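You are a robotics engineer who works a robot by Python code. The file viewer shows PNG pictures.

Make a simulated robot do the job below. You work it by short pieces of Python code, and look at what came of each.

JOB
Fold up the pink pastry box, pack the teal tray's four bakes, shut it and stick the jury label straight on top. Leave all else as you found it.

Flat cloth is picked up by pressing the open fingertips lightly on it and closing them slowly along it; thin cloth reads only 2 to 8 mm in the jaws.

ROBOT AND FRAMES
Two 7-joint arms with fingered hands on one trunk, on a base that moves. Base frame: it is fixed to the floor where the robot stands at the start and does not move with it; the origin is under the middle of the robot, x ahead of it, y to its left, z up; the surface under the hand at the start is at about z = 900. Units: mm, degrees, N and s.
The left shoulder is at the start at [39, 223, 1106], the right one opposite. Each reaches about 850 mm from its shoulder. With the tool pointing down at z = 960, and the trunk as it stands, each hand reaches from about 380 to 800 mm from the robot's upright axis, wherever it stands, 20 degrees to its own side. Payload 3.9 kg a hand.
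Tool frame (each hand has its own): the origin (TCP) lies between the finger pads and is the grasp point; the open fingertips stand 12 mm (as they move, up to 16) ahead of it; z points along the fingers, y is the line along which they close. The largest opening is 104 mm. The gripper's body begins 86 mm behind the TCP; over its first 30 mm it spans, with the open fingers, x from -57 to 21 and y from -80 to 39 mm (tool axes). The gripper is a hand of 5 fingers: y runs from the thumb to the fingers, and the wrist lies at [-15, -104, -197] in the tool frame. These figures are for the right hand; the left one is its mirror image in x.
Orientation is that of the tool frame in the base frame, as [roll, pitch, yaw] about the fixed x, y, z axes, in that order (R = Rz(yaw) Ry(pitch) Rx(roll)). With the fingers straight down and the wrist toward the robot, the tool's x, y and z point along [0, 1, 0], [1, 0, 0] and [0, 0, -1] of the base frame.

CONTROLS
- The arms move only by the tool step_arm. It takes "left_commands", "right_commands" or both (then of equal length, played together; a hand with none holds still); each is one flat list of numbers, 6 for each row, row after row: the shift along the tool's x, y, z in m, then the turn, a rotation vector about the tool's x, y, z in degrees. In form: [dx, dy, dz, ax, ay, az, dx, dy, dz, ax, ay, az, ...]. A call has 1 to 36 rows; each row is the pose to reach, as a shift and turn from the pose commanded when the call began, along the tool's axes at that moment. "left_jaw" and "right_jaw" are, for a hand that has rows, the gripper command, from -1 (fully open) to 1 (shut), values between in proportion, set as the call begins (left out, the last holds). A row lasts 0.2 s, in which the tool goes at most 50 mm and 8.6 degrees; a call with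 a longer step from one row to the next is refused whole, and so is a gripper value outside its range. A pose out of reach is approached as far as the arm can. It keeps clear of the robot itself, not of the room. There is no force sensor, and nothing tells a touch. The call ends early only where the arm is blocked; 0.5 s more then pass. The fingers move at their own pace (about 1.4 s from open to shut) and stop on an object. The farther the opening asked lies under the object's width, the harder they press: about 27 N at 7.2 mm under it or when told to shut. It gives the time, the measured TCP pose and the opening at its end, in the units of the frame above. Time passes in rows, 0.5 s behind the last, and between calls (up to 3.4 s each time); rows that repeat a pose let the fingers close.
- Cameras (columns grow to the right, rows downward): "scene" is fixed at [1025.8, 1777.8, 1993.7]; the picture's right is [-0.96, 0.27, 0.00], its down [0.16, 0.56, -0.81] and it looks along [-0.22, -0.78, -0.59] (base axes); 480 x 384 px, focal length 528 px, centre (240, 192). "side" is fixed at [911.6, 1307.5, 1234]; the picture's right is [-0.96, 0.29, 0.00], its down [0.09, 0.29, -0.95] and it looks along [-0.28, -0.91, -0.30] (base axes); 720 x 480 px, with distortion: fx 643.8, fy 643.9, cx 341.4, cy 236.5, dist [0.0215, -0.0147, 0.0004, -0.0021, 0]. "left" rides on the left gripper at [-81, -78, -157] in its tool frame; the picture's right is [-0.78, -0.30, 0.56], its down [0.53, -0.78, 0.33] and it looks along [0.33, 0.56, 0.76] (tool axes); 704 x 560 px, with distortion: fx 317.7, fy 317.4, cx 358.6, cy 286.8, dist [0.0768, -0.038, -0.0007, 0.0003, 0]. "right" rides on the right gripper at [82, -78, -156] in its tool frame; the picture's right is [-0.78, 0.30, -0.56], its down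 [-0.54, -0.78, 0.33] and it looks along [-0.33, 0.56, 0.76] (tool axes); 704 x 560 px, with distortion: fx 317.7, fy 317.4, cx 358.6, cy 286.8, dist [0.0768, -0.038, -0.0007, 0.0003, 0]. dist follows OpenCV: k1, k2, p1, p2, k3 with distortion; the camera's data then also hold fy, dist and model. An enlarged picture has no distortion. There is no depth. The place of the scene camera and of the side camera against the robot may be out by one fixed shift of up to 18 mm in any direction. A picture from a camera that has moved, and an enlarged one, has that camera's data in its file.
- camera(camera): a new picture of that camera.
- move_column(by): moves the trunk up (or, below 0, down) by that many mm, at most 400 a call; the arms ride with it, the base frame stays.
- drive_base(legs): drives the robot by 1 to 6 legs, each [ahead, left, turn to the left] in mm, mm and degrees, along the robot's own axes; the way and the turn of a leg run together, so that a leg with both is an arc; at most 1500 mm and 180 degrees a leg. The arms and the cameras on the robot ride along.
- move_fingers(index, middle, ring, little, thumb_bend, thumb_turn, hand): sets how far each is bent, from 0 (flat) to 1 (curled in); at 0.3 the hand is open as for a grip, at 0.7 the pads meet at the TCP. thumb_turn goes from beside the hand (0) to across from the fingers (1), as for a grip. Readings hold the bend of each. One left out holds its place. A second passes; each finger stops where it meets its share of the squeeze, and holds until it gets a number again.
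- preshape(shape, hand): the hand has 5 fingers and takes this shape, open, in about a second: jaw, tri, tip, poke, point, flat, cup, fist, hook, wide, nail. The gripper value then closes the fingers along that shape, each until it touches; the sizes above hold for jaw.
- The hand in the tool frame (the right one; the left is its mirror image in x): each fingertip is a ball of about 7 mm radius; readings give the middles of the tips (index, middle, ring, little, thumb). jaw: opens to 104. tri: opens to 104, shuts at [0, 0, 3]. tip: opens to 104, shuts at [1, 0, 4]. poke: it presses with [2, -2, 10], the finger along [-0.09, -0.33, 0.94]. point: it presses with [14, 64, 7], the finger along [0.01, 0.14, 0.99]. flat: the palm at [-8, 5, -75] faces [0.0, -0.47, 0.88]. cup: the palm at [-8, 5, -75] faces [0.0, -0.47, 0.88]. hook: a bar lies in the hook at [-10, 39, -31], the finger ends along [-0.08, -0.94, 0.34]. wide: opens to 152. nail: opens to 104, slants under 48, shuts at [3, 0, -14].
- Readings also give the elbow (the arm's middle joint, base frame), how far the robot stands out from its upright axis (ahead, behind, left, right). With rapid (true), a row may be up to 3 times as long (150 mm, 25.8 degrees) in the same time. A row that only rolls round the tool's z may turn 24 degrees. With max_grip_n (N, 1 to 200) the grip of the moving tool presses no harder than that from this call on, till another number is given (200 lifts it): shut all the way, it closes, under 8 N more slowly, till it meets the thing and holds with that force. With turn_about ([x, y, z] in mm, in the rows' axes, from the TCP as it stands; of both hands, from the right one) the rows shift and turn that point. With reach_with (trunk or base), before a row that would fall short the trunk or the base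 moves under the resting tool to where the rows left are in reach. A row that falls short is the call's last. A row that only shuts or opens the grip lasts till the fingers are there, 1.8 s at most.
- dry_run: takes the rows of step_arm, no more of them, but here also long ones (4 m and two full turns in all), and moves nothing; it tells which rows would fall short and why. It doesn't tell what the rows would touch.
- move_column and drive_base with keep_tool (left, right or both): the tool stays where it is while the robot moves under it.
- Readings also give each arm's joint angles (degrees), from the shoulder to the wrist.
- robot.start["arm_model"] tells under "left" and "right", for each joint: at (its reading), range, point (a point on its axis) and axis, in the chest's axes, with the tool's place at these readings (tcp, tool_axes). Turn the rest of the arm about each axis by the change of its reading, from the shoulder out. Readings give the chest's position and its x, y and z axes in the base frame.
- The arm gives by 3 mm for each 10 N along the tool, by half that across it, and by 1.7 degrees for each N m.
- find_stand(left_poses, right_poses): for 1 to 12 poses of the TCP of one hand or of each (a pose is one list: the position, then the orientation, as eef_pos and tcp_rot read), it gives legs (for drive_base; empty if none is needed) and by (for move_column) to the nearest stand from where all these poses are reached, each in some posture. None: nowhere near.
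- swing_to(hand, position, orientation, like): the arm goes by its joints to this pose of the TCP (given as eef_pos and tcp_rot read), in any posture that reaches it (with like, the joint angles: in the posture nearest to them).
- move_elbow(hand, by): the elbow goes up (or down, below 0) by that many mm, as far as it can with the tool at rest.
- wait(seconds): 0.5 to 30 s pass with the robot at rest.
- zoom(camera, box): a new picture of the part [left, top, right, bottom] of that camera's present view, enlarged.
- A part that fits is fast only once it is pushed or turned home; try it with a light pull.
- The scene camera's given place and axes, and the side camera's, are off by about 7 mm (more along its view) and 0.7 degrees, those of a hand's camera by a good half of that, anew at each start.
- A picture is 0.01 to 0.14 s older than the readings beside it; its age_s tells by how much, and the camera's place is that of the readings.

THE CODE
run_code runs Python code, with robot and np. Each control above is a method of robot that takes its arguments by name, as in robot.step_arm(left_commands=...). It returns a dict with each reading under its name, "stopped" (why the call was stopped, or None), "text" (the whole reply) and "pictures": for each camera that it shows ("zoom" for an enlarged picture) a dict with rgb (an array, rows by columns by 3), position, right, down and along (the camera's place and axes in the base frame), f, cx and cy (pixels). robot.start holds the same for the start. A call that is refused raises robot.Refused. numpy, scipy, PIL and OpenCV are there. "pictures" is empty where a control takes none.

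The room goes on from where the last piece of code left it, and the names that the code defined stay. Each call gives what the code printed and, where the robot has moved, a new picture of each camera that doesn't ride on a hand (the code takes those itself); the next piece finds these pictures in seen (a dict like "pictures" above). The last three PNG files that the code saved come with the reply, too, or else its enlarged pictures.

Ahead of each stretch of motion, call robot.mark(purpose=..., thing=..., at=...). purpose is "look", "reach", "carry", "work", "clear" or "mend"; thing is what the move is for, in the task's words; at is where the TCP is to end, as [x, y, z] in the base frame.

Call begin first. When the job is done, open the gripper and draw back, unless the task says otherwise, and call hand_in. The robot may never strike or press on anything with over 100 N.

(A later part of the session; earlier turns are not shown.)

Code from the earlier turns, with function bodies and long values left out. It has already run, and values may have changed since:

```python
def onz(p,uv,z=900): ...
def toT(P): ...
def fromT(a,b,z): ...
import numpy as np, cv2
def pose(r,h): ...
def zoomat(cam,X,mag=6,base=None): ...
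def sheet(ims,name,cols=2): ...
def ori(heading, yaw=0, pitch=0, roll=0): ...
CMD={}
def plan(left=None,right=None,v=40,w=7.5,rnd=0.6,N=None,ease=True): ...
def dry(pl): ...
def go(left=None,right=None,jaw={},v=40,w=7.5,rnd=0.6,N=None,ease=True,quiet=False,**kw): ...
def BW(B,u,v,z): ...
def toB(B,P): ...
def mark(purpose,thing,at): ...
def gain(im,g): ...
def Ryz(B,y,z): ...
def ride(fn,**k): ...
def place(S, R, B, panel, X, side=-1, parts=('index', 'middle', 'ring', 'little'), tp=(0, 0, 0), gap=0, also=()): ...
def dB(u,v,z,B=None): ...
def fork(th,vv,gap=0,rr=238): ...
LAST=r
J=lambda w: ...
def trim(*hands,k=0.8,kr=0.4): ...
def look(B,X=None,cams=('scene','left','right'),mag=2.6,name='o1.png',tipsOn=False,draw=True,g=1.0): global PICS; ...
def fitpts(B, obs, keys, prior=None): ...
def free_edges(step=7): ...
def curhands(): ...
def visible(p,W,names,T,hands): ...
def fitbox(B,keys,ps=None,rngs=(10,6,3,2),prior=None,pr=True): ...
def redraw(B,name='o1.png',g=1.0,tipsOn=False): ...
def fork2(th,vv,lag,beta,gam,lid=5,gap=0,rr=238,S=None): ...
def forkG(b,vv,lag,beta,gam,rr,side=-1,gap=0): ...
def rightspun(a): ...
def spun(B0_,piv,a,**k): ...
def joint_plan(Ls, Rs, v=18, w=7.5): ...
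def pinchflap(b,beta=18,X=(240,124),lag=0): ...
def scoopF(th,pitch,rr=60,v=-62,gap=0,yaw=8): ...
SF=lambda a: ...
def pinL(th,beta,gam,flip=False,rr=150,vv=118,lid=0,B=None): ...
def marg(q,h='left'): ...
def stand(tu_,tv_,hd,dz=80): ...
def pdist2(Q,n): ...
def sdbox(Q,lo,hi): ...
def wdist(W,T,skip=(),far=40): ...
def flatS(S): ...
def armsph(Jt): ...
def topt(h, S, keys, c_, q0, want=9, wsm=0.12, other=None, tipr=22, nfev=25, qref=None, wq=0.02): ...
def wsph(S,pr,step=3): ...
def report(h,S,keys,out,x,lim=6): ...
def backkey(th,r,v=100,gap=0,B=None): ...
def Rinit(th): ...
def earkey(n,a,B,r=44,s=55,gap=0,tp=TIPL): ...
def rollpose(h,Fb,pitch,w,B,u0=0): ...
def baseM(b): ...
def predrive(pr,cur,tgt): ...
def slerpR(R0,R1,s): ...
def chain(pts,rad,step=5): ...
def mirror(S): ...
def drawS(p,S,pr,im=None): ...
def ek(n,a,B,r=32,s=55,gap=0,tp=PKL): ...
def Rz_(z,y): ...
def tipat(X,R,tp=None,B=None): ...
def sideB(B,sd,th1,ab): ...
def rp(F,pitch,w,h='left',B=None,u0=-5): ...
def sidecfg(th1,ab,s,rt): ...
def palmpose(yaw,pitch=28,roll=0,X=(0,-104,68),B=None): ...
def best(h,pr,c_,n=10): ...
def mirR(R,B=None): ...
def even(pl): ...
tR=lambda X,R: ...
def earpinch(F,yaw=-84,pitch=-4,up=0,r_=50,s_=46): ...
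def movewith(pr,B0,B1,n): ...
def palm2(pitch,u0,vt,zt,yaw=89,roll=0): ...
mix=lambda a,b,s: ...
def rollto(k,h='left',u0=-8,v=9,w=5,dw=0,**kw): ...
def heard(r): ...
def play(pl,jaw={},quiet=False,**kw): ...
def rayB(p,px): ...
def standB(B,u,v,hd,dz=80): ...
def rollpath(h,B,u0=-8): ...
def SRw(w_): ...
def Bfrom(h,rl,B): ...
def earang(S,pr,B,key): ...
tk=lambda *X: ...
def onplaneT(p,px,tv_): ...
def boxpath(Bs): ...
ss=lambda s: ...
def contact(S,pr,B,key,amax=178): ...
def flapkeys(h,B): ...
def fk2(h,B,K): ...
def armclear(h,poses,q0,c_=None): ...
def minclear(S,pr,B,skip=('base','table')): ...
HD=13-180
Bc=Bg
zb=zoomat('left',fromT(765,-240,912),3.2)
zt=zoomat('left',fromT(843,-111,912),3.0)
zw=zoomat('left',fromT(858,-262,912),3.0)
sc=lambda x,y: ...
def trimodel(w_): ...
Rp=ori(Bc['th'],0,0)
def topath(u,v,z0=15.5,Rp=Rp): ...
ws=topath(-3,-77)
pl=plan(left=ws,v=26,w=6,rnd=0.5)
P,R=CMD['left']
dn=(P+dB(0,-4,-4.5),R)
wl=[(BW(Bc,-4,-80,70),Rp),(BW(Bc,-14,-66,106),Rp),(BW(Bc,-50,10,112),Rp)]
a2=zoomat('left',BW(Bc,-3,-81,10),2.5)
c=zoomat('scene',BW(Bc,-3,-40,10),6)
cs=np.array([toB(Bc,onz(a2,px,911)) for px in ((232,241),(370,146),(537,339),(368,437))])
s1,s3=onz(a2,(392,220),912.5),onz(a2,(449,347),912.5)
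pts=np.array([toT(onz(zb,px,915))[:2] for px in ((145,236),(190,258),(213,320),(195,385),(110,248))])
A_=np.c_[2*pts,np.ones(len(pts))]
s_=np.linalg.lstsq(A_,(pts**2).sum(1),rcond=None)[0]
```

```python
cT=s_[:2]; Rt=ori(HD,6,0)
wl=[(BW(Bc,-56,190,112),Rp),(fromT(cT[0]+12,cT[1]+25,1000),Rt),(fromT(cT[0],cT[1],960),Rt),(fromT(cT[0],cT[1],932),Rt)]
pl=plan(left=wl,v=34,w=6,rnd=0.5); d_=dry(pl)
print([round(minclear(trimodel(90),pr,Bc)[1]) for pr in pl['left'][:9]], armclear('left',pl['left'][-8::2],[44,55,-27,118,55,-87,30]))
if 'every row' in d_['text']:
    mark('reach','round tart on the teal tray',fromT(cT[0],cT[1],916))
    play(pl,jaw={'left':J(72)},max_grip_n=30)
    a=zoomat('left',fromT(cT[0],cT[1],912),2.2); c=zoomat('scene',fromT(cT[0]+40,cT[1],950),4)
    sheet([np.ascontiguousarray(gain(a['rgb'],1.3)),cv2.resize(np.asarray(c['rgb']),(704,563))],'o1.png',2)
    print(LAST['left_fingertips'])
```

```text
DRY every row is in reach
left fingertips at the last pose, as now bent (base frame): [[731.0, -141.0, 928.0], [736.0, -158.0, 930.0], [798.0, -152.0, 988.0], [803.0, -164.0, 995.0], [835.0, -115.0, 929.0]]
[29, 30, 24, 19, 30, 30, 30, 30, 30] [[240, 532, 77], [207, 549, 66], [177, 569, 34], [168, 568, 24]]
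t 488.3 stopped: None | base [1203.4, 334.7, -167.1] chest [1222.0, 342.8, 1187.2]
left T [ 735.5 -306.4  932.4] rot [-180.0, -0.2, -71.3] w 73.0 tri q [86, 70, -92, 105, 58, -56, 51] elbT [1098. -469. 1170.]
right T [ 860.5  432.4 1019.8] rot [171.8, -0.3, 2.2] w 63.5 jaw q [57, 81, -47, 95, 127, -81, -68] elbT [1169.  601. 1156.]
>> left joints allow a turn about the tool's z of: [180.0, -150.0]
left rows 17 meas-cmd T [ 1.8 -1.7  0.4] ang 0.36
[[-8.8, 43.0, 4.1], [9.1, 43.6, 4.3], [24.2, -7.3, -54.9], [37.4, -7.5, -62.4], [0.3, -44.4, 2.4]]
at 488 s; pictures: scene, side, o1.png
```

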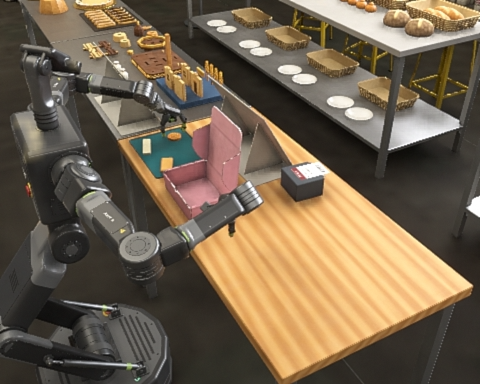

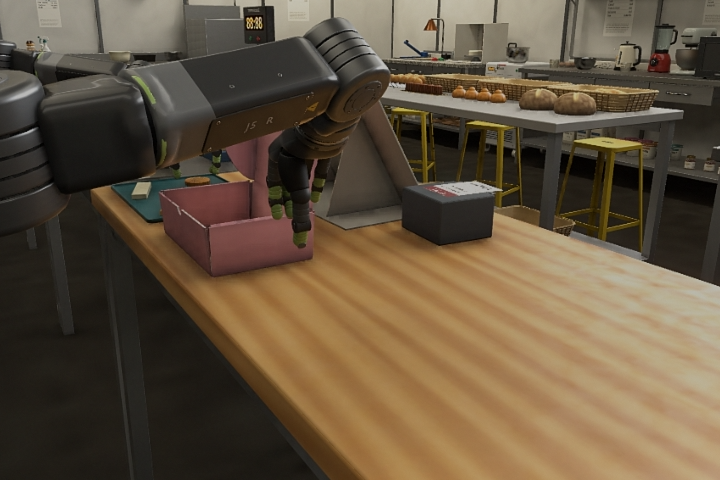

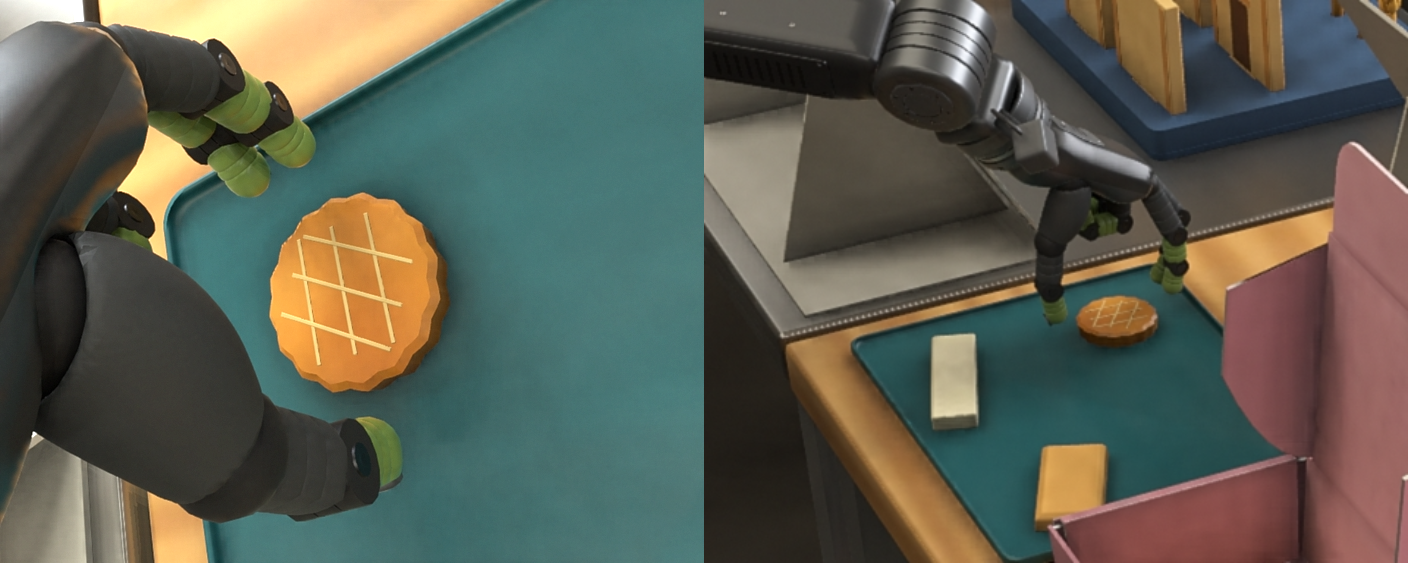

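```python
pts=np.array([toT(onz(a,px,914))[:2] for px in ((362,192),(398,203),(424,228),(438,268),(432,318),(405,362),(362,388),(330,392),(290,362),(271,310),(283,247),(318,205))])
A_=np.c_[2*pts,np.ones(len(pts))]; s_=np.linalg.lstsq(A_,(pts**2).sum(1),rcond=None)[0]; print('tart',s_[:2],np.sqrt(s_[2]+s_[0]**2+s_[1]**2))
def meas_to(h,X,R=None):
    P,_=pose(LAST,h); return (CMD[h][0]+(np.asarray(X)-P),CMD[h][1] if R is None else R)
dn=meas_to('left',fromT(s_[0],s_[1],916.0))
go(left=[dn],jaw={'left':J(62)},N=3,quiet=True); print(pose(LAST,'left')[0][2],LAST['left_width'])
go(left=[dn],jaw={'left':J(44)},N=4,max_grip_n=2.5)
print(LAST['left_fingertips'])
a=zoomat('left',fromT(cT[0],cT[1],912),2.2); c=zoomat('scene',fromT(cT[0],cT[1],920),6)
sheet([np.ascontiguousarray(gain(a['rgb'],1.3)),cv2.resize(np.asarray(c['rgb']),(704,563))],'o1.png',2)
```

```text
tart [ 733.8 -305.7] 28.07135095406369
left rows 3 meas-cmd T [ 0.3 -1.7  2. ] ang 0.36
917.6 61.5
t 490.9 stopped: None | base [1203.4, 334.7, -167.1] chest [1222.0, 342.8, 1187.2]
left T [ 732.6 -305.2  916.5] rot [-180.0, -0.2, -71.3] w 49.0 tri q [84, 69, -93, 104, 56, -55, 52] elbT [1092. -466. 1165.]
right T [ 860.5  432.4 1019.8] rot [171.8, -0.3, 2.2] w 63.5 jaw q [57, 81, -47, 95, 127, -81, -68] elbT [1169.  601. 1156.]
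>> left joints allow a turn about the tool's z of: [180.0, -150.0]
left rows 4 meas-cmd T [ 0.6 -1.3  0.9] ang 0.36
[[-8.1, 30.2, 4.1], [10.1, 30.7, 3.8], [24.7, -5.3, -59.2], [36.9, -7.8, -64.8], [-0.5, -33.3, 2.9]]
at 491 s; pictures: scene, side, o1.png
```

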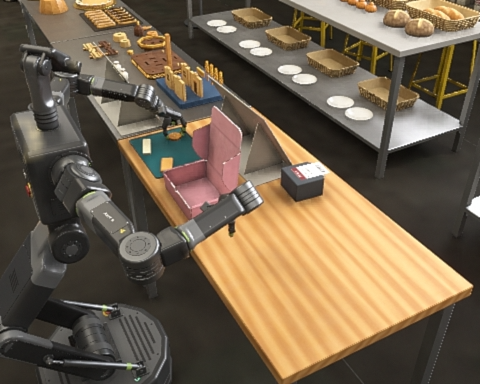

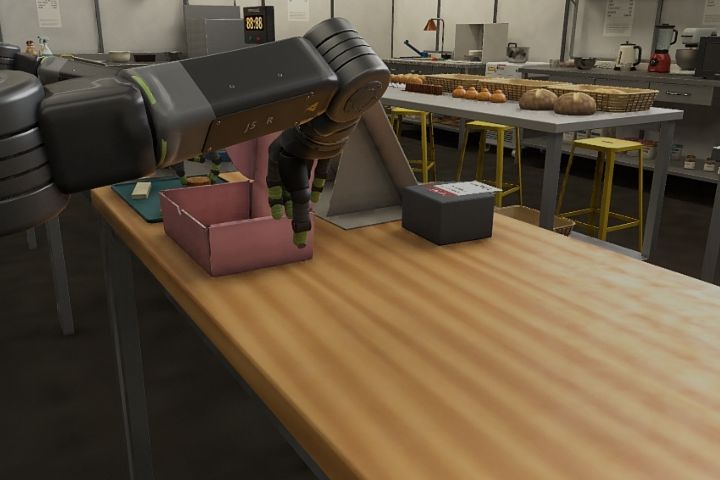

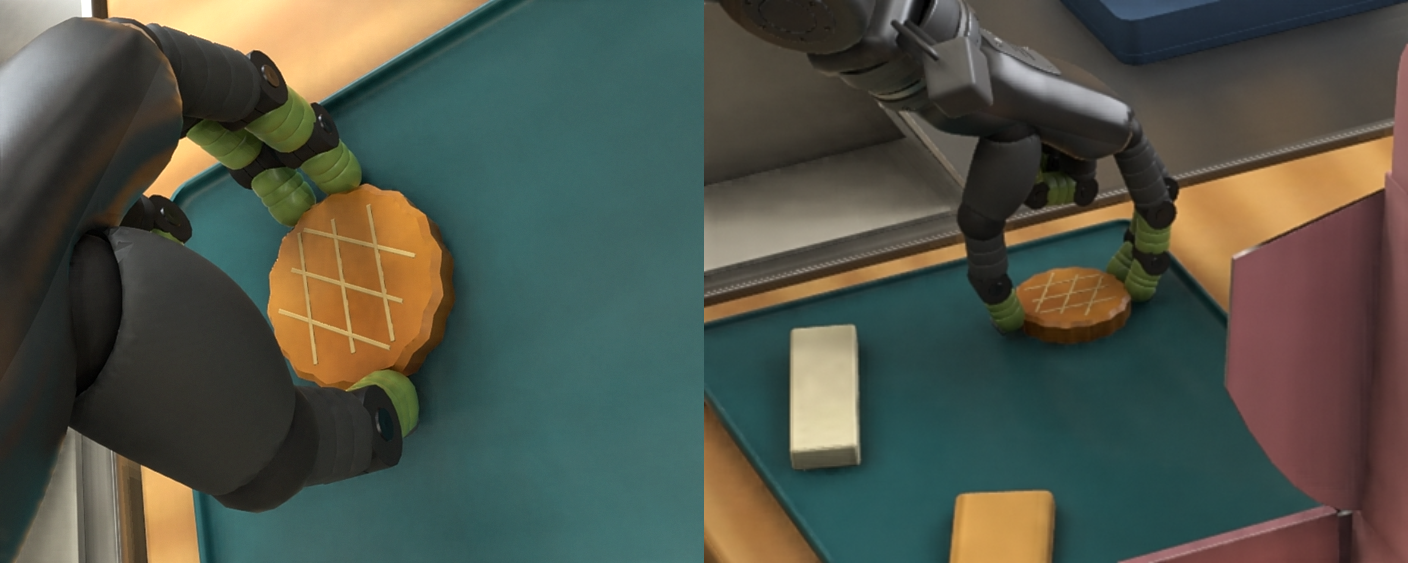

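```python
P,R=CMD['left']
mark('carry','round tart',BW(Bc,-22,-21,16))
play({'left':[(P+[0,0,z],R) for z in (3,10,22,38,52)]})
print(LAST['left_fingertips'])
a=zoomat('left',pose(LAST,'left')[0],2.2); c=zoomat('scene',pose(LAST,'left')[0],6)
sheet([np.ascontiguousarray(gain(a['rgb'],1.3)),cv2.resize(np.asarray(c['rgb']),(704,563))],'o1.png',2)
```

```text
t 492.3 stopped: None | base [1203.4, 334.7, -167.1] chest [1223.3, 341.7, 1189.2]
left T [ 732.  -305.6  968.7] rot [-180.0, -0.2, -71.3] w 48.3 tri q [89, 70, -91, 105, 61, -60, 48] elbT [1099. -466. 1182.]
right T [ 860.5  432.4 1019.6] rot [171.8, -0.3, 2.2] w 63.5 jaw q [56, 81, -48, 95, 127, -80, -68] elbT [1167.  601. 1160.]
>> left joints allow a turn about the tool's z of: [180.0, -150.0]
left rows 5 meas-cmd T [ 0.  -1.7  1.1] ang 0.36
[[-8.1, 30.2, 4.1], [10.1, 30.7, 3.8], [24.7, -5.3, -59.2], [37.4, -8.2, -65.6], [-0.5, -33.3, 2.9]]
at 492 s; pictures: scene, side, o1.png
```

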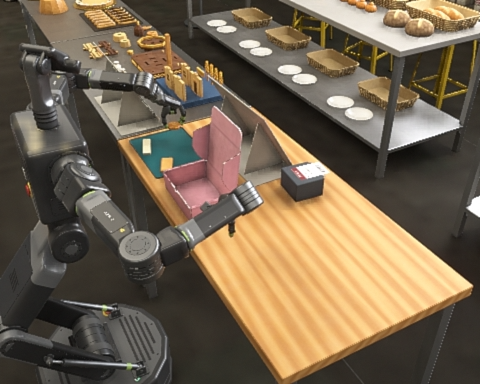

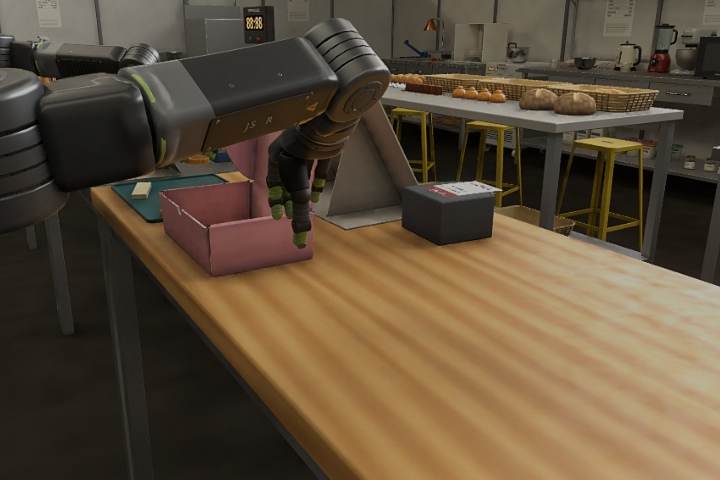

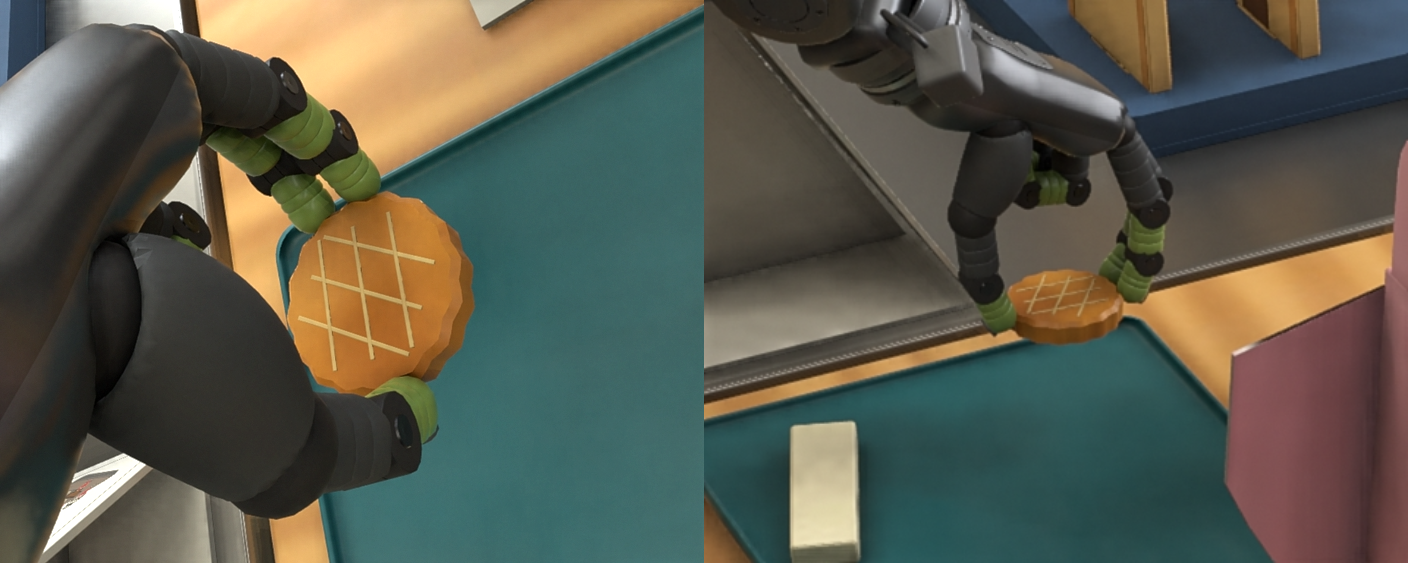

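```python
def placeat(u,v,z0,wopen,w_):
    ws=topath(u,v,z0); pl=plan(left=ws,v=28,w=6,rnd=0.5); d_=dry(pl)
    print('min clear',min((minclear(trimodel(w_),pr,Bc) for pr in pl['left']),key=lambda x:x[1]))
    assert 'every row' in d_['text']
    play(pl,quiet=True); print(toB(Bc,pose(LAST,'left')[0]),LAST['left_width'])
    dn=meas_to('left',BW(Bc,u,v,z0)); go(left=[dn],N=2,quiet=True); print(toB(Bc,pose(LAST,'left')[0]))
    mark('clear','bake set in the box',dn[0]+[0,0,90])
    go(left=[dn],jaw={'left':J(wopen)},N=2,quiet=True); print(LAST['left_width'])
placeat(-22,-20,16.0,63,52)
wl=[(BW(Bc,-22,-20,70),Rp),(BW(Bc,-30,-6,106),Rp),(BW(Bc,-50,50,112),Rp)]
go(left=wl,v=28,w=6)
a2=zoomat('left',BW(Bc,-10,-40,10),2.0)
sheet([np.ascontiguousarray(gain(a2['rgb'],1.4))],'o1.png',1)
cs=np.array([toT(onz(zw,(x,y-563),913))[:2] for x,y in ((88,1000),(522,942),(104,1125),(572,1115))]); print(cs)
```

```text
DRY every row is in reach
left fingertips at the last pose, as now bent (base frame): [[755.0, 342.0, 916.0], [759.0, 326.0, 916.0], [798.0, 318.0, 979.0], [803.0, 307.0, 986.0], [819.0, 348.0, 917.0]]
min clear ('thumb/F', 15.7)
left rows 23 meas-cmd T [-0.3 -1.4 -1.9] ang 0.54
[-21.7 -18.6  20.1] 48.4
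left rows 2 meas-cmd T [ 0.9 -0.6 -0.6] ang 0.53
[-23.2 -20.7  17.3]
left rows 2 meas-cmd T [ 0.9 -0.8 -1. ] ang 0.53
62.4
t 501.7 stopped: None | base [1203.4, 334.7, -167.1] chest [1221.0, 345.2, 1189.6]
left T [ 870.8   87.2 1010.4] rot [-180.0, -0.5, -77.8] w 62.4 tri q [94, 14, -88, 121, 57, -101, 102] elbT [ 904. -224. 1202.]
right T [ 860.9  433.5 1019.2] rot [171.8, -0.4, 2.2] w 63.5 jaw q [57, 81, -48, 95, 127, -81, -68] elbT [1165.  602. 1158.]
>> left joints allow a turn about the tool's z of: [250.0, -100.0]
left rows 7 meas-cmd T [ 0.9  1.4 -1.6] ang 0.53
[[ 830.6 -329.8]
 [ 867.7 -224.2]
 [ 854.3 -338.5]
 [ 894.2 -234.8]]
at 502 s; pictures: scene, side, o1.png
```

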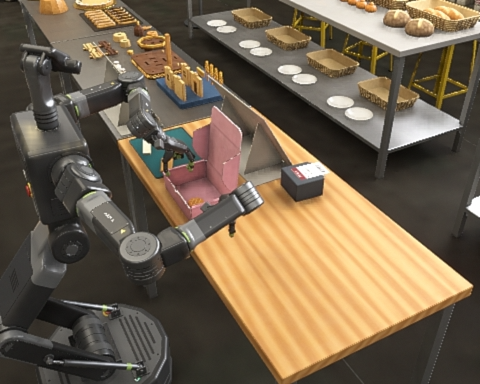

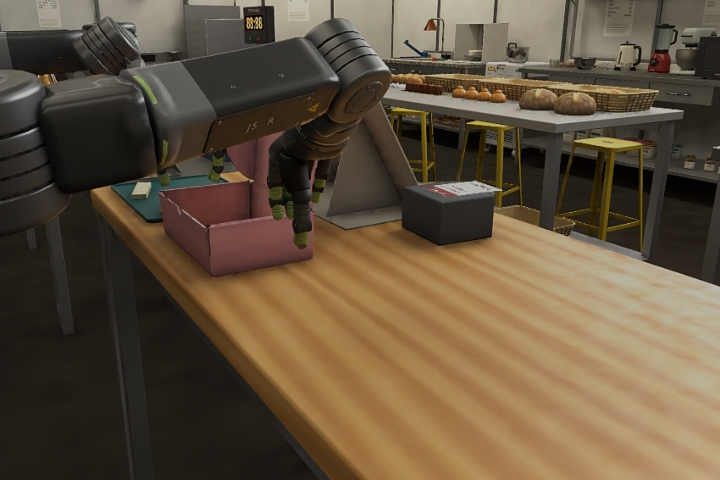

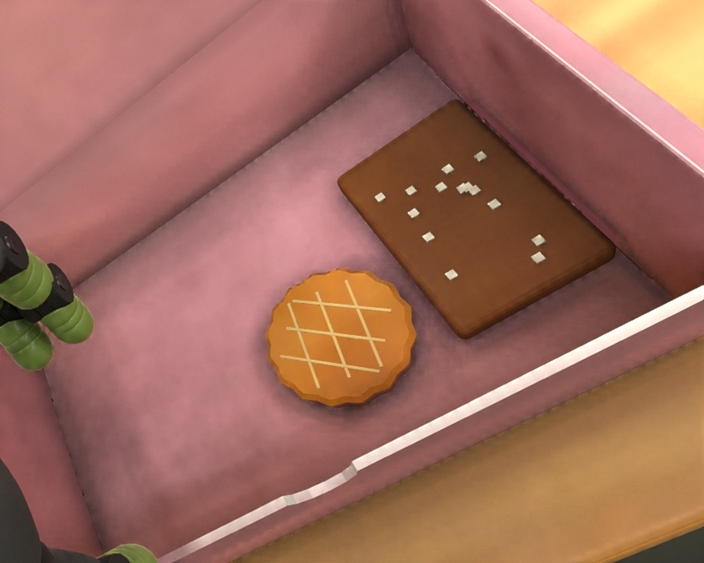

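```python
cW=np.array([863.4,-282.]); Rw=ori(HD,-19.4,0)
wl=[(BW(Bc,-56,200,112),Rp),(fromT(cW[0],cW[1]+25,1000),Rw),(fromT(cW[0],cW[1],960),Rw),(fromT(cW[0],cW[1],932),Rw)]
pl=plan(left=wl,v=34,w=6,rnd=0.5); d_=dry(pl)
print(armclear('left',pl['left'][-8::2],np.array(LAST['left_joint angles'])))
if 'every row' in d_['text']:
    mark('reach','white bar on the teal tray',fromT(cW[0],cW[1],916))
    play(pl,jaw={'left':J(44)})
    a=zoomat('left',fromT(cW[0],cW[1],912),1.5); c=zoomat('scene',fromT(cW[0],cW[1],950),4)
    sheet([np.ascontiguousarray(gain(a['rgb'],1.0)),cv2.resize(np.asarray(c['rgb']),(704,563))],'o1.png',2)
    print(LAST['left_fingertips'])
```

```text
DRY every row is in reach
left fingertips at the last pose, as now bent (base frame): [[868.0, -69.0, 928.0], [866.0, -86.0, 928.0], [909.0, -106.0, 987.0], [909.0, -118.0, 994.0], [945.0, -86.0, 929.0]]
[[297, 556, 86], [289, 598, 107], [284, 643, 80], [288, 650, 51]]
t 505.6 stopped: None | base [1203.4, 334.7, -167.1] chest [1223.8, 341.8, 1191.2]
left T [ 863.4 -283.5  931.5] rot [-179.9, -0.4, -96.8] w 44.0 tri q [81, 90, -92, 126, 68, -45, 24] elbT [1205. -492. 1185.]
right T [ 861.9  430.9 1020.5] rot [171.8, -0.3, 2.2] w 63.5 jaw q [56, 81, -48, 95, 127, -80, -68] elbT [1167.  605. 1162.]
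>> left joints allow a turn about the tool's z of: [200.0, -130.0]
left rows 14 meas-cmd T [-0.  -1.5 -0.5] ang 0.57
[[-7.7, 28.9, 4.1], [8.5, 28.8, 4.4], [24.6, -7.0, -55.2], [35.3, -7.7, -61.3], [-0.1, -29.8, 2.7]]
at 506 s; pictures: scene, side, o1.png
```

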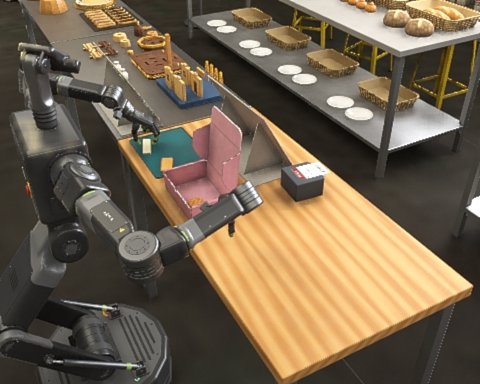

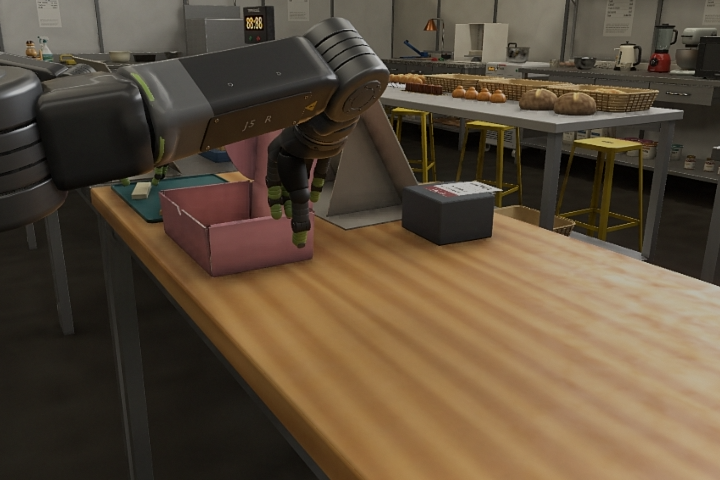

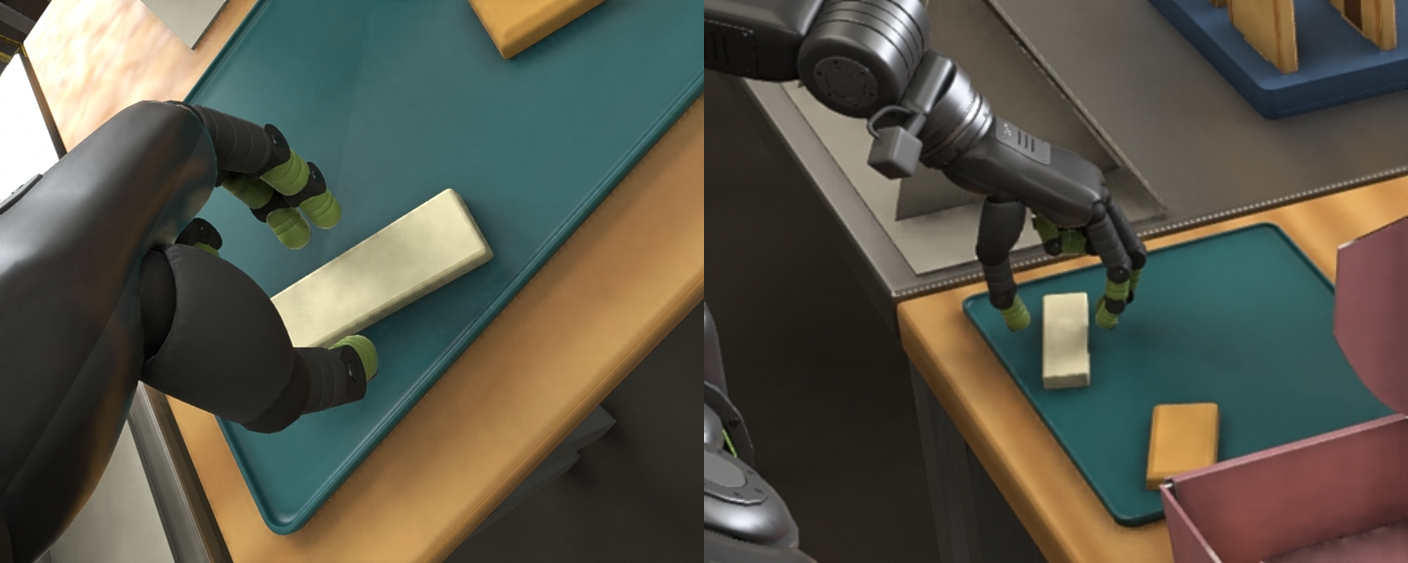

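```python
P,R=pose(LAST,'left')
loc=np.array([R.T@(onz(a,px,913)-P) for px in ((450,187),(272,298),(486,250),(320,342))]); print(loc.round(1))
ym=loc[:,1].mean(); xe=(loc[0,0]+loc[2,0])/2; print(ym,xe+56)
X=P+R@np.array([xe+56,ym,0]); X[2]=915.8
dn=meas_to('left',X)
go(left=[dn],jaw={'left':J(37)},N=3,quiet=True); print(pose(LAST,'left')[0][2],LAST['left_width'])
go(left=[dn],jaw={'left':J(20)},N=4,max_grip_n=2.5)
print(LAST['left_fingertips'])
P,R=CMD['left']
if LAST['left_width']>21:
    mark('carry','white bar',BW(Bc,24,54,16))
    play({'left':[(P+[0,0,z],R) for z in (3,10,22,38,52)]})
a=zoomat('left',pose(LAST,'left')[0],1.5); c=zoomat('scene',pose(LAST,'left')[0],6)
sheet([np.ascontiguousarray(gain(a['rgb'],1.0)),cv2.resize(np.asarray(c['rgb']),(704,563))],'o1.png',2)
```

```text
[[-56.4  16.1  18.1]
 [ 39.7  15.7  18.8]
 [-56.7 -13.2  18.1]
 [ 21.8 -13.4  18.7]]
1.2808693530893112 -0.5588133570607496
left rows 3 meas-cmd T [-0.1 -0.3  1.4] ang 0.5
917.7 36.4
t 508.1 stopped: None | base [1203.4, 334.7, -167.1] chest [1223.8, 341.8, 1191.2]
left T [ 862.4 -281.3  917.3] rot [-180.0, -0.4, -96.7] w 26.7 tri q [79, 89, -93, 125, 65, -43, 25] elbT [1203. -493. 1183.]
right T [ 861.8  430.9 1020.5] rot [171.8, -0.3, 2.2] w 63.5 jaw q [56, 81, -48, 95, 127, -80, -68] elbT [1167.  605. 1162.]
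>> left joints allow a turn about the tool's z of: [200.0, -130.0]
left rows 4 meas-cmd T [ 0.  -0.3  1. ] ang 0.5
[[-8.1, 19.3, 3.3], [8.5, 21.1, 5.0], [25.6, -6.7, -58.9], [36.0, -8.1, -64.9], [-0.6, -21.3, 3.5]]
t 509.8 stopped: None | base [1203.4, 334.7, -167.1] chest [1223.8, 341.8, 1191.2]
left T [ 863.  -282.4  967.9] rot [-180.0, -0.4, -96.7] w 26.6 tri q [83, 91, -86, 127, 74, -51, 22] elbT [1207. -491. 1189.]
right T [ 861.9  430.9 1020.5] rot [171.8, -0.3, 2.2] w 63.5 jaw q [56, 81, -48, 95, 127, -80, -68] elbT [1167.  605. 1162.]
>> left joints allow a turn about the tool's z of: [200.0, -130.0]
left rows 5 meas-cmd T [ 0.6 -1.3 -0.4] ang 0.5
at 510 s; pictures: scene, side, o1.png
```

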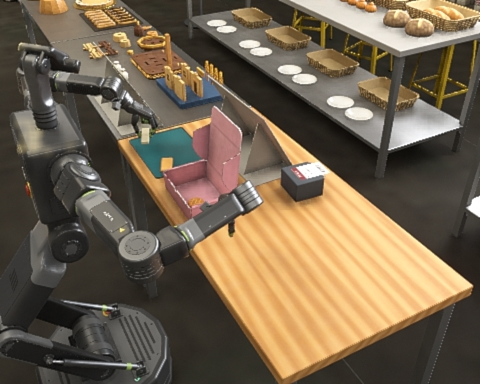

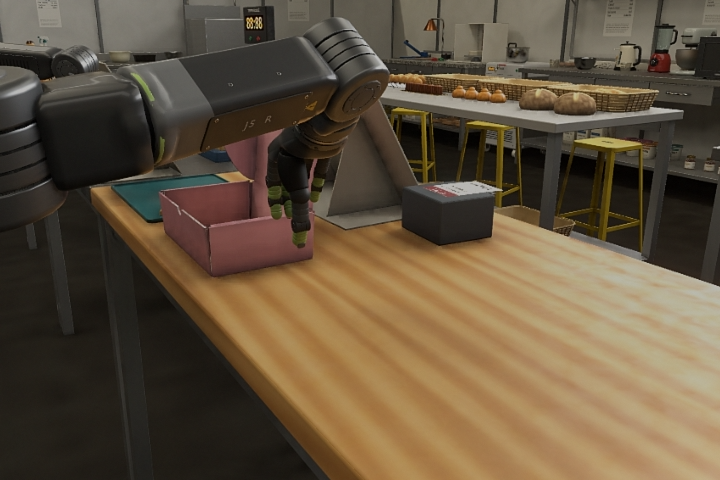

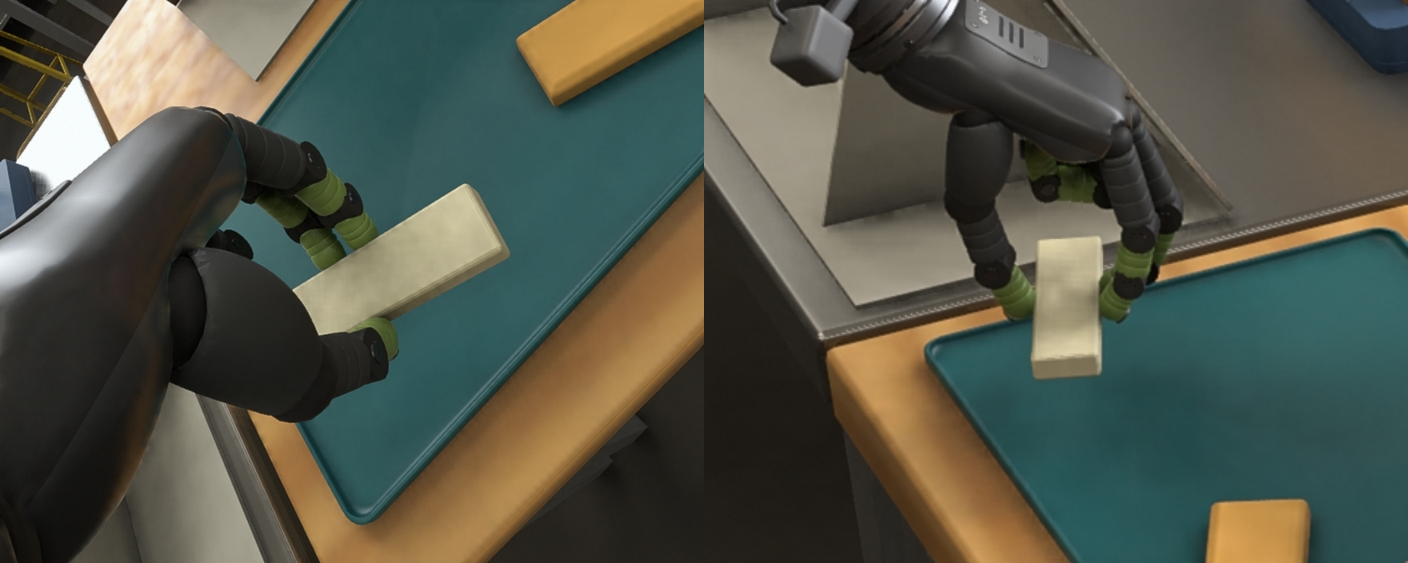

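```python
def topath(u,v,z0=15.5,Rp=Rp):
    return [(BW(Bc,-56,215,110),slerpR(CMD['left'][1],Rp,0.7)),(BW(Bc,-52,70,110),Rp),(BW(Bc,min(u,0)-10,v-1,106),Rp),(BW(Bc,u-2,v-1,84),Rp),(BW(Bc,u,v,50),Rp),(BW(Bc,u,v,z0+6),Rp)]
placeat(23,48,16.5,36,30)
wl=[(BW(Bc,22,47,66),Rp),(BW(Bc,0,48,104),Rp),(BW(Bc,-46,70,112),Rp)]
go(left=wl,v=28,w=6)
a2=zoomat('left',BW(Bc,0,10,10),1.5)
sheet([np.ascontiguousarray(gain(a2['rgb'],1.3))],'o1.png',1)
cs=np.array([toT(onz(zt,(x-704,y),908))[:2] for x,y in ((873,258),(1368,142),(940,457))]); cN=(cs[1]+cs[2])/2; print(cs,cN)
```

```text
DRY every row is in reach
left fingertips at the last pose, as now bent (base frame): [[736.0, 270.0, 917.0], [739.0, 252.0, 917.0], [770.0, 243.0, 981.0], [772.0, 231.0, 986.0], [778.0, 271.0, 918.0]]
min clear ('middle/B', 8.1)
left rows 20 meas-cmd T [ 1.7 -1.  -1.5] ang 0.49
[21.3 49.  21. ] 24.0
left rows 2 meas-cmd T [ 1.8 -0.5 -0.4] ang 0.49
[22.9 47.4 17.6]
left rows 2 meas-cmd T [ 1.9 -0.7 -0.5] ang 0.49
35.0
t 519.1 stopped: None | base [1203.4, 334.7, -167.1] chest [1222.0, 343.4, 1188.2]
left T [ 867.2   66.  1011.3] rot [179.9, -0.4, -77.9] w 34.9 tri q [94, 18, -88, 124, 57, -100, 101] elbT [ 910. -247. 1203.]
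right T [ 860.9  433.  1019.2] rot [171.8, -0.4, 2.2] w 63.5 jaw q [57, 81, -48, 95, 127, -81, -68] elbT [1166.  605. 1162.]
>> left joints allow a turn about the tool's z of: [250.0, -110.0]
left rows 7 meas-cmd T [ 1.4  0.1 -0.7] ang 0.5
[[ 804.4 -151. ]
 [ 841.1  -69. ]
 [ 844.3 -169.2]] [ 842.7 -119.1]
at 519 s; pictures: scene, side, o1.png
```

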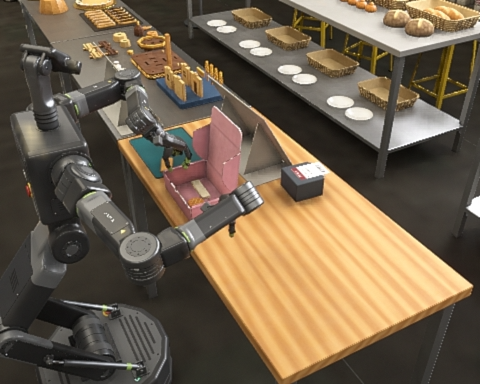

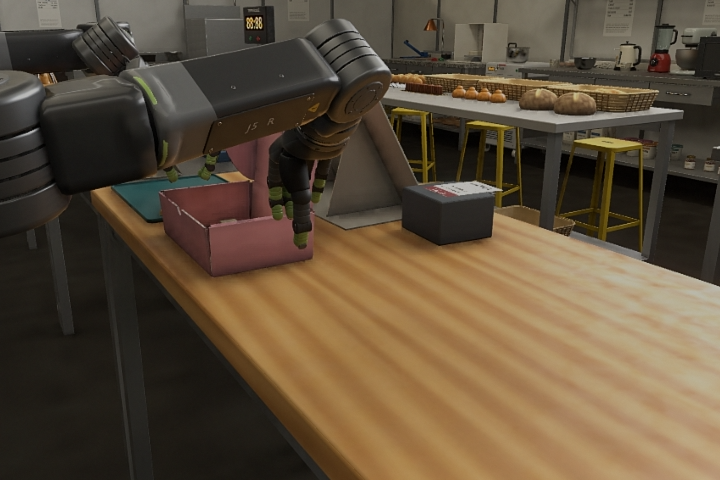

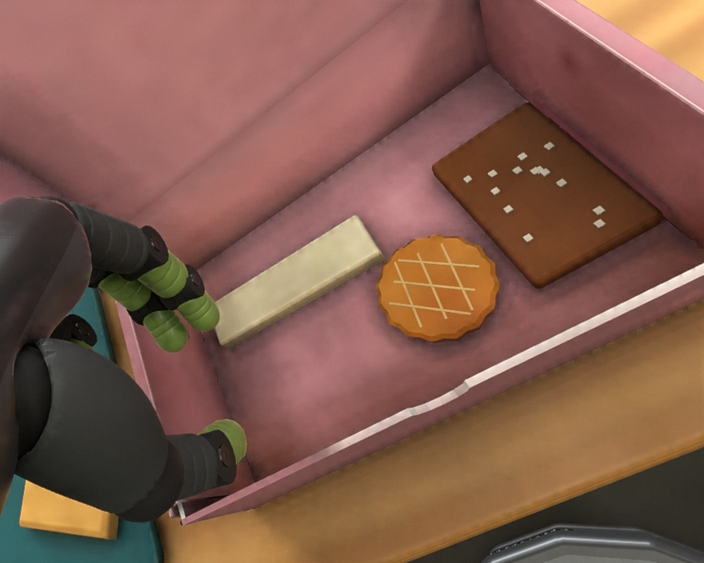

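```python
print('white',[toB(Bc,onz(a2,px,912)).round().tolist() for px in ((355,214),(380,250),(222,343))],'tart',toB(Bc,onz(a2,(438,287),914)).round())
Rn=ori(HD,-24.1,0)
wl=[(BW(Bc,-46,190,110),slerpR(Rp,Rn,0.6)),(fromT(cN[0],cN[1]+6,985),Rn),(fromT(cN[0],cN[1],932),Rn)]
pl=plan(left=wl,v=30,w=6,rnd=0.5); d_=dry(pl)
print(min((minclear(trimodel(58),pr,Bc) for pr in pl['left']),key=lambda x:x[1]))
if 'every row' in d_['text']:
    mark('reach','tan bar on the teal tray',fromT(cN[0],cN[1],916))
    play(pl,jaw={'left':J(60)},max_grip_n=30)
    a=zoomat('left',fromT(cN[0],cN[1],912),1.6); c=zoomat('scene',fromT(cN[0],cN[1],950),4)
    sheet([np.ascontiguousarray(gain(a['rgb'],1.0)),cv2.resize(np.asarray(c['rgb']),(704,563))],'o1.png',2)
    print(LAST['left_fingertips'])
```

```text
white [[37.0, -9.0, 12.0], [9.0, -9.0, 12.0], [12.0, 100.0, 12.0]] tart [-26. -22.  14.]
DRY every row is in reach
left fingertips at the last pose, as now bent (base frame): [[826.0, 87.0, 927.0], [822.0, 69.0, 927.0], [850.0, 48.0, 987.0], [849.0, 37.0, 994.0], [874.0, 68.0, 928.0]]
('middle/lfL', 16.8)
t 521.6 stopped: None | base [1203.4, 334.7, -167.1] chest [1223.1, 343.2, 1190.0]
left T [ 843.9 -120.1  932.3] rot [-179.9, -0.5, -100.9] w 59.0 tri q [82, 63, -92, 131, 51, -60, 53] elbT [1063. -449. 1160.]
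right T [ 860.8  431.4 1019. ] rot [171.8, -0.3, 2.2] w 63.5 jaw q [56, 81, -48, 95, 127, -80, -68] elbT [1167.  602. 1160.]
>> left joints allow a turn about the tool's z of: [220.0, -110.0]
left rows 10 meas-cmd T [ 1.2 -1.   0.3] ang 0.55
[[-8.2, 37.3, 4.0], [9.5, 37.0, 3.5], [24.7, -6.3, -56.2], [35.2, -8.0, -62.2], [0.2, -38.3, 2.9]]
at 522 s; pictures: scene, side, o1.png
```

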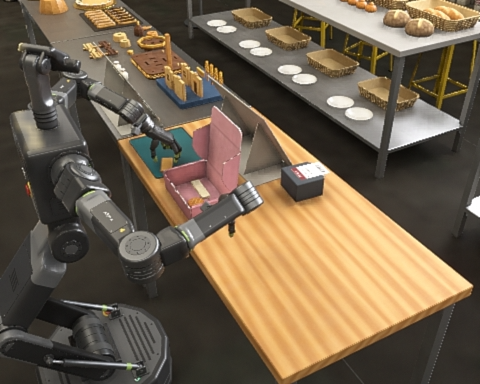

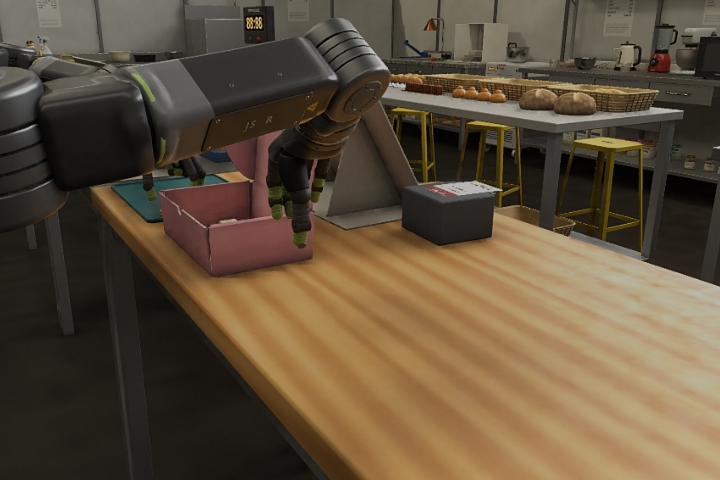

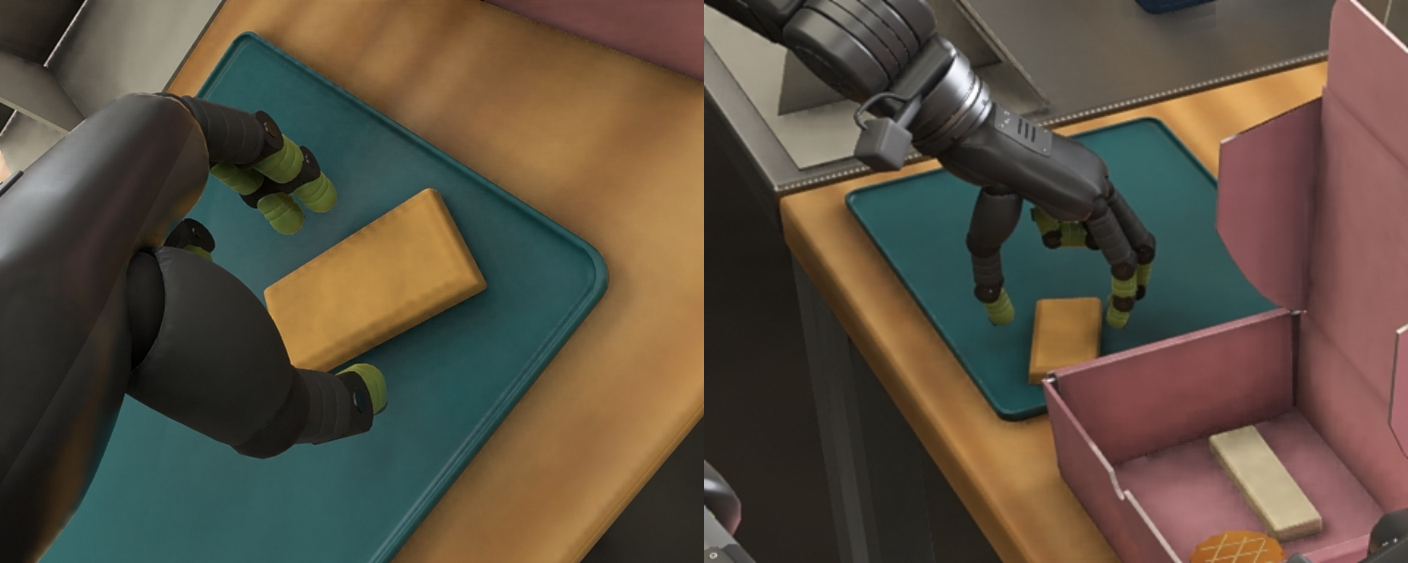

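```python
P,R=pose(LAST,'left')
loc=np.array([R.T@(onz(a,px,z_)-P) for px,z_ in (((432,186),910),((263,290),910),((488,286),904),((330,374),904))]); print(loc.round(1))
X=P+R@np.array([(loc[0,0]+loc[1,0])/2,loc[:,1].mean(),0]); X[2]=914.3
dn=meas_to('left',X)
go(left=[dn],jaw={'left':J(52)},N=3,quiet=True); print(pose(LAST,'left')[0][2],LAST['left_width'])
go(left=[dn],jaw={'left':J(34)},N=4,max_grip_n=2.5)
print(LAST['left_fingertips'])
P,R=CMD['left']
if LAST['left_width']>35:
    mark('carry','tan bar',BW(Bc,-31,56,16))
    play({'left':[(P+[0,0,z],R) for z in (2,4,10,22,38,52)]})
a=zoomat('left',pose(LAST,'left')[0],1.5); c=zoomat('scene',pose(LAST,'left')[0],6)
sheet([np.ascontiguousarray(gain(a['rgb'],1.0)),cv2.resize(np.asarray(c['rgb']),(704,563))],'o1.png',2)
```

```text
[[-45.9  22.1  21.9]
 [ 44.1  23.5  22.6]
 [-45.6 -20.4  27.9]
 [ 27.3 -21.6  28.6]]
left rows 3 meas-cmd T [1.8 0.3 0.8] ang 0.57
914.8 51.9
t 523.9 stopped: None | base [1203.4, 334.7, -167.1] chest [1223.4, 343.5, 1190.0]
left T [ 844.3 -117.2  915.3] rot [179.8, -0.4, -100.9] w 37.9 tri q [79, 62, -92, 130, 47, -59, 54] elbT [1065. -445. 1150.]
right T [ 861.2  431.6 1019. ] rot [171.8, -0.3, 2.2] w 63.5 jaw q [56, 81, -48, 95, 127, -80, -68] elbT [1169.  603. 1159.]
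>> left joints allow a turn about the tool's z of: [220.0, -110.0]
left rows 4 meas-cmd T [2.  0.7 1.3] ang 0.49
[[-8.4, 26.4, 3.7], [9.0, 24.6, 3.4], [25.2, -7.3, -57.8], [36.9, -7.6, -64.1], [-0.3, -28.8, 1.7]]
t 526.3 stopped: None | base [1203.4, 334.7, -167.1] chest [1222.9, 343.2, 1190.0]
left T [ 843.2 -117.1  964.7] rot [-179.9, -0.5, -101.0] w 38.7 tri q [86, 63, -90, 132, 56, -63, 52] elbT [1062. -445. 1172.]
right T [ 860.7  431.5 1018.9] rot [171.8, -0.3, 2.2] w 63.5 jaw q [56, 81, -48, 95, 127, -80, -68] elbT [1169.  603. 1159.]
>> left joints allow a turn about the tool's z of: [220.0, -110.0]
left rows 6 meas-cmd T [ 0.9  0.9 -1.3] ang 0.52
at 526 s; pictures: scene, side, o1.png
```

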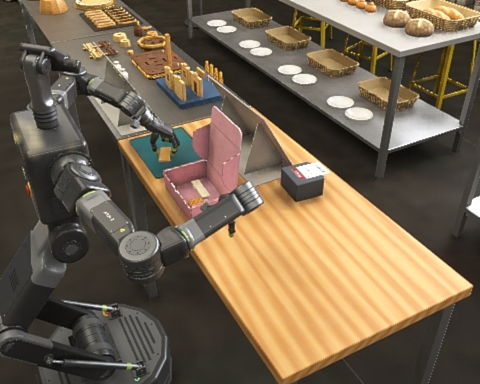

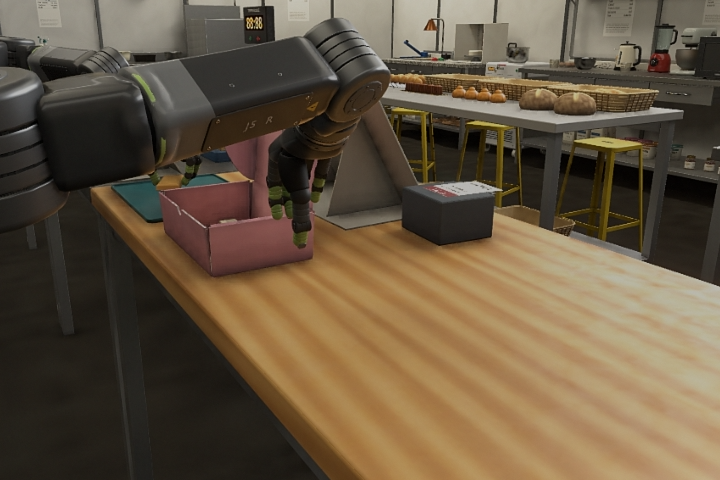

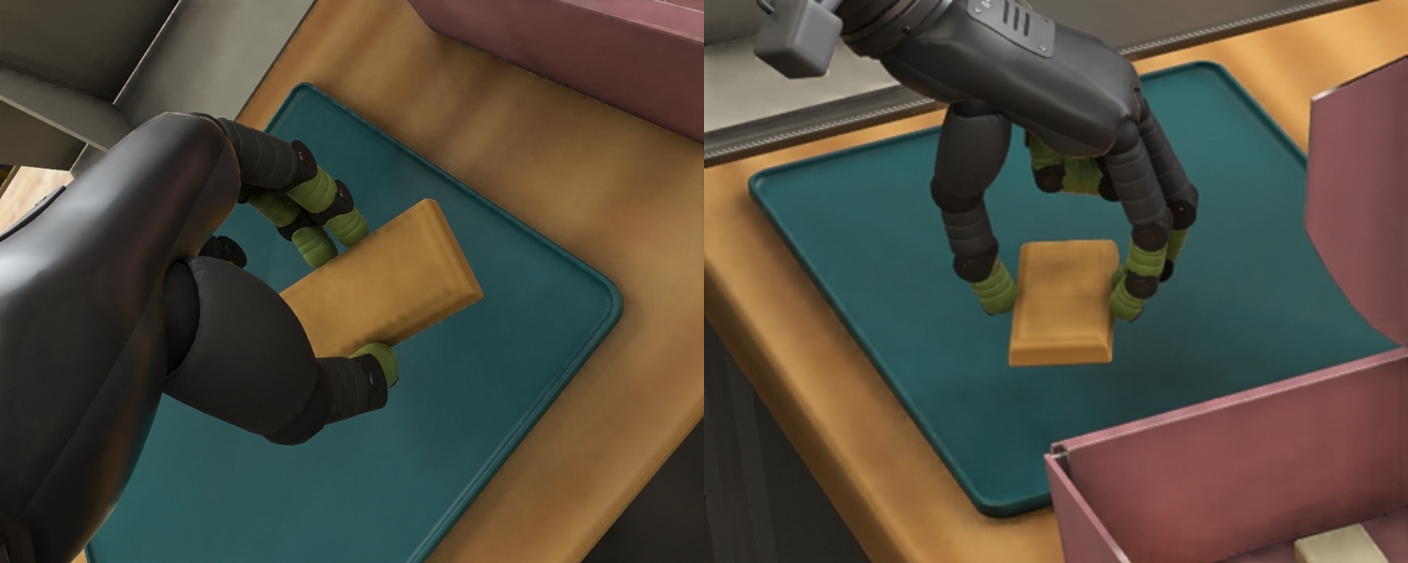

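```python
def topath(u,v,z0=15.5,Rp=Rp):
    return [(BW(Bc,-42,215,108),slerpR(CMD['left'][1],Rp,0.5)),(BW(Bc,-46,110,110),Rp),(BW(Bc,u-2,v+2,104),Rp),(BW(Bc,u+1,v,70),Rp),(BW(Bc,u,v,z0+6),Rp)]
placeat(-31,57,14.8,49,42)
wl=[(BW(Bc,-30,57,66),Rp),(BW(Bc,-36,62,106),Rp)]
go(left=wl,v=28,w=6)
a2=zoomat('left',BW(Bc,0,10,10),1.4); c=zoomat('scene',BW(Bc,0,0,30),5)
sheet([np.ascontiguousarray(gain(a2['rgb'],1.3)),cv2.resize(np.asarray(c['rgb']),(704,563))],'o1.png',2)
```

```text
DRY every row is in reach
left fingertips at the last pose, as now bent (base frame): [[786.0, 272.0, 915.0], [790.0, 254.0, 915.0], [823.0, 245.0, 979.0], [827.0, 235.0, 984.0], [840.0, 274.0, 916.0]]
min clear ('little/TL', 9.0)
left rows 13 meas-cmd T [ 1.1 -0.1 -2.2] ang 0.59
[-32.1  57.1  18.6] 38.6
left rows 2 meas-cmd T [ 2.1  1.1 -0.8] ang 0.58
[-32.   55.8  16.2]
left rows 2 meas-cmd T [ 1.5  1.2 -1.8] ang 0.59
49.7
t 534.1 stopped: None | base [1203.4, 334.7, -167.1] chest [1222.4, 344.4, 1190.3]
left T [ 858.    73.6 1005.1] rot [-180.0, -0.5, -77.9] w 48.6 tri q [93, 17, -88, 121, 56, -99, 99] elbT [ 907. -245. 1196.]
right T [ 861.5  432.9 1019.3] rot [171.8, -0.4, 2.2] w 63.5 jaw q [56, 81, -48, 95, 127, -80, -68] elbT [1168.  602. 1160.]
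>> left joints allow a turn about the tool's z of: [250.0, -110.0]
left rows 5 meas-cmd T [ 2.2 -0.4 -0.9] ang 0.58
at 534 s; pictures: scene, side, o1.png
```

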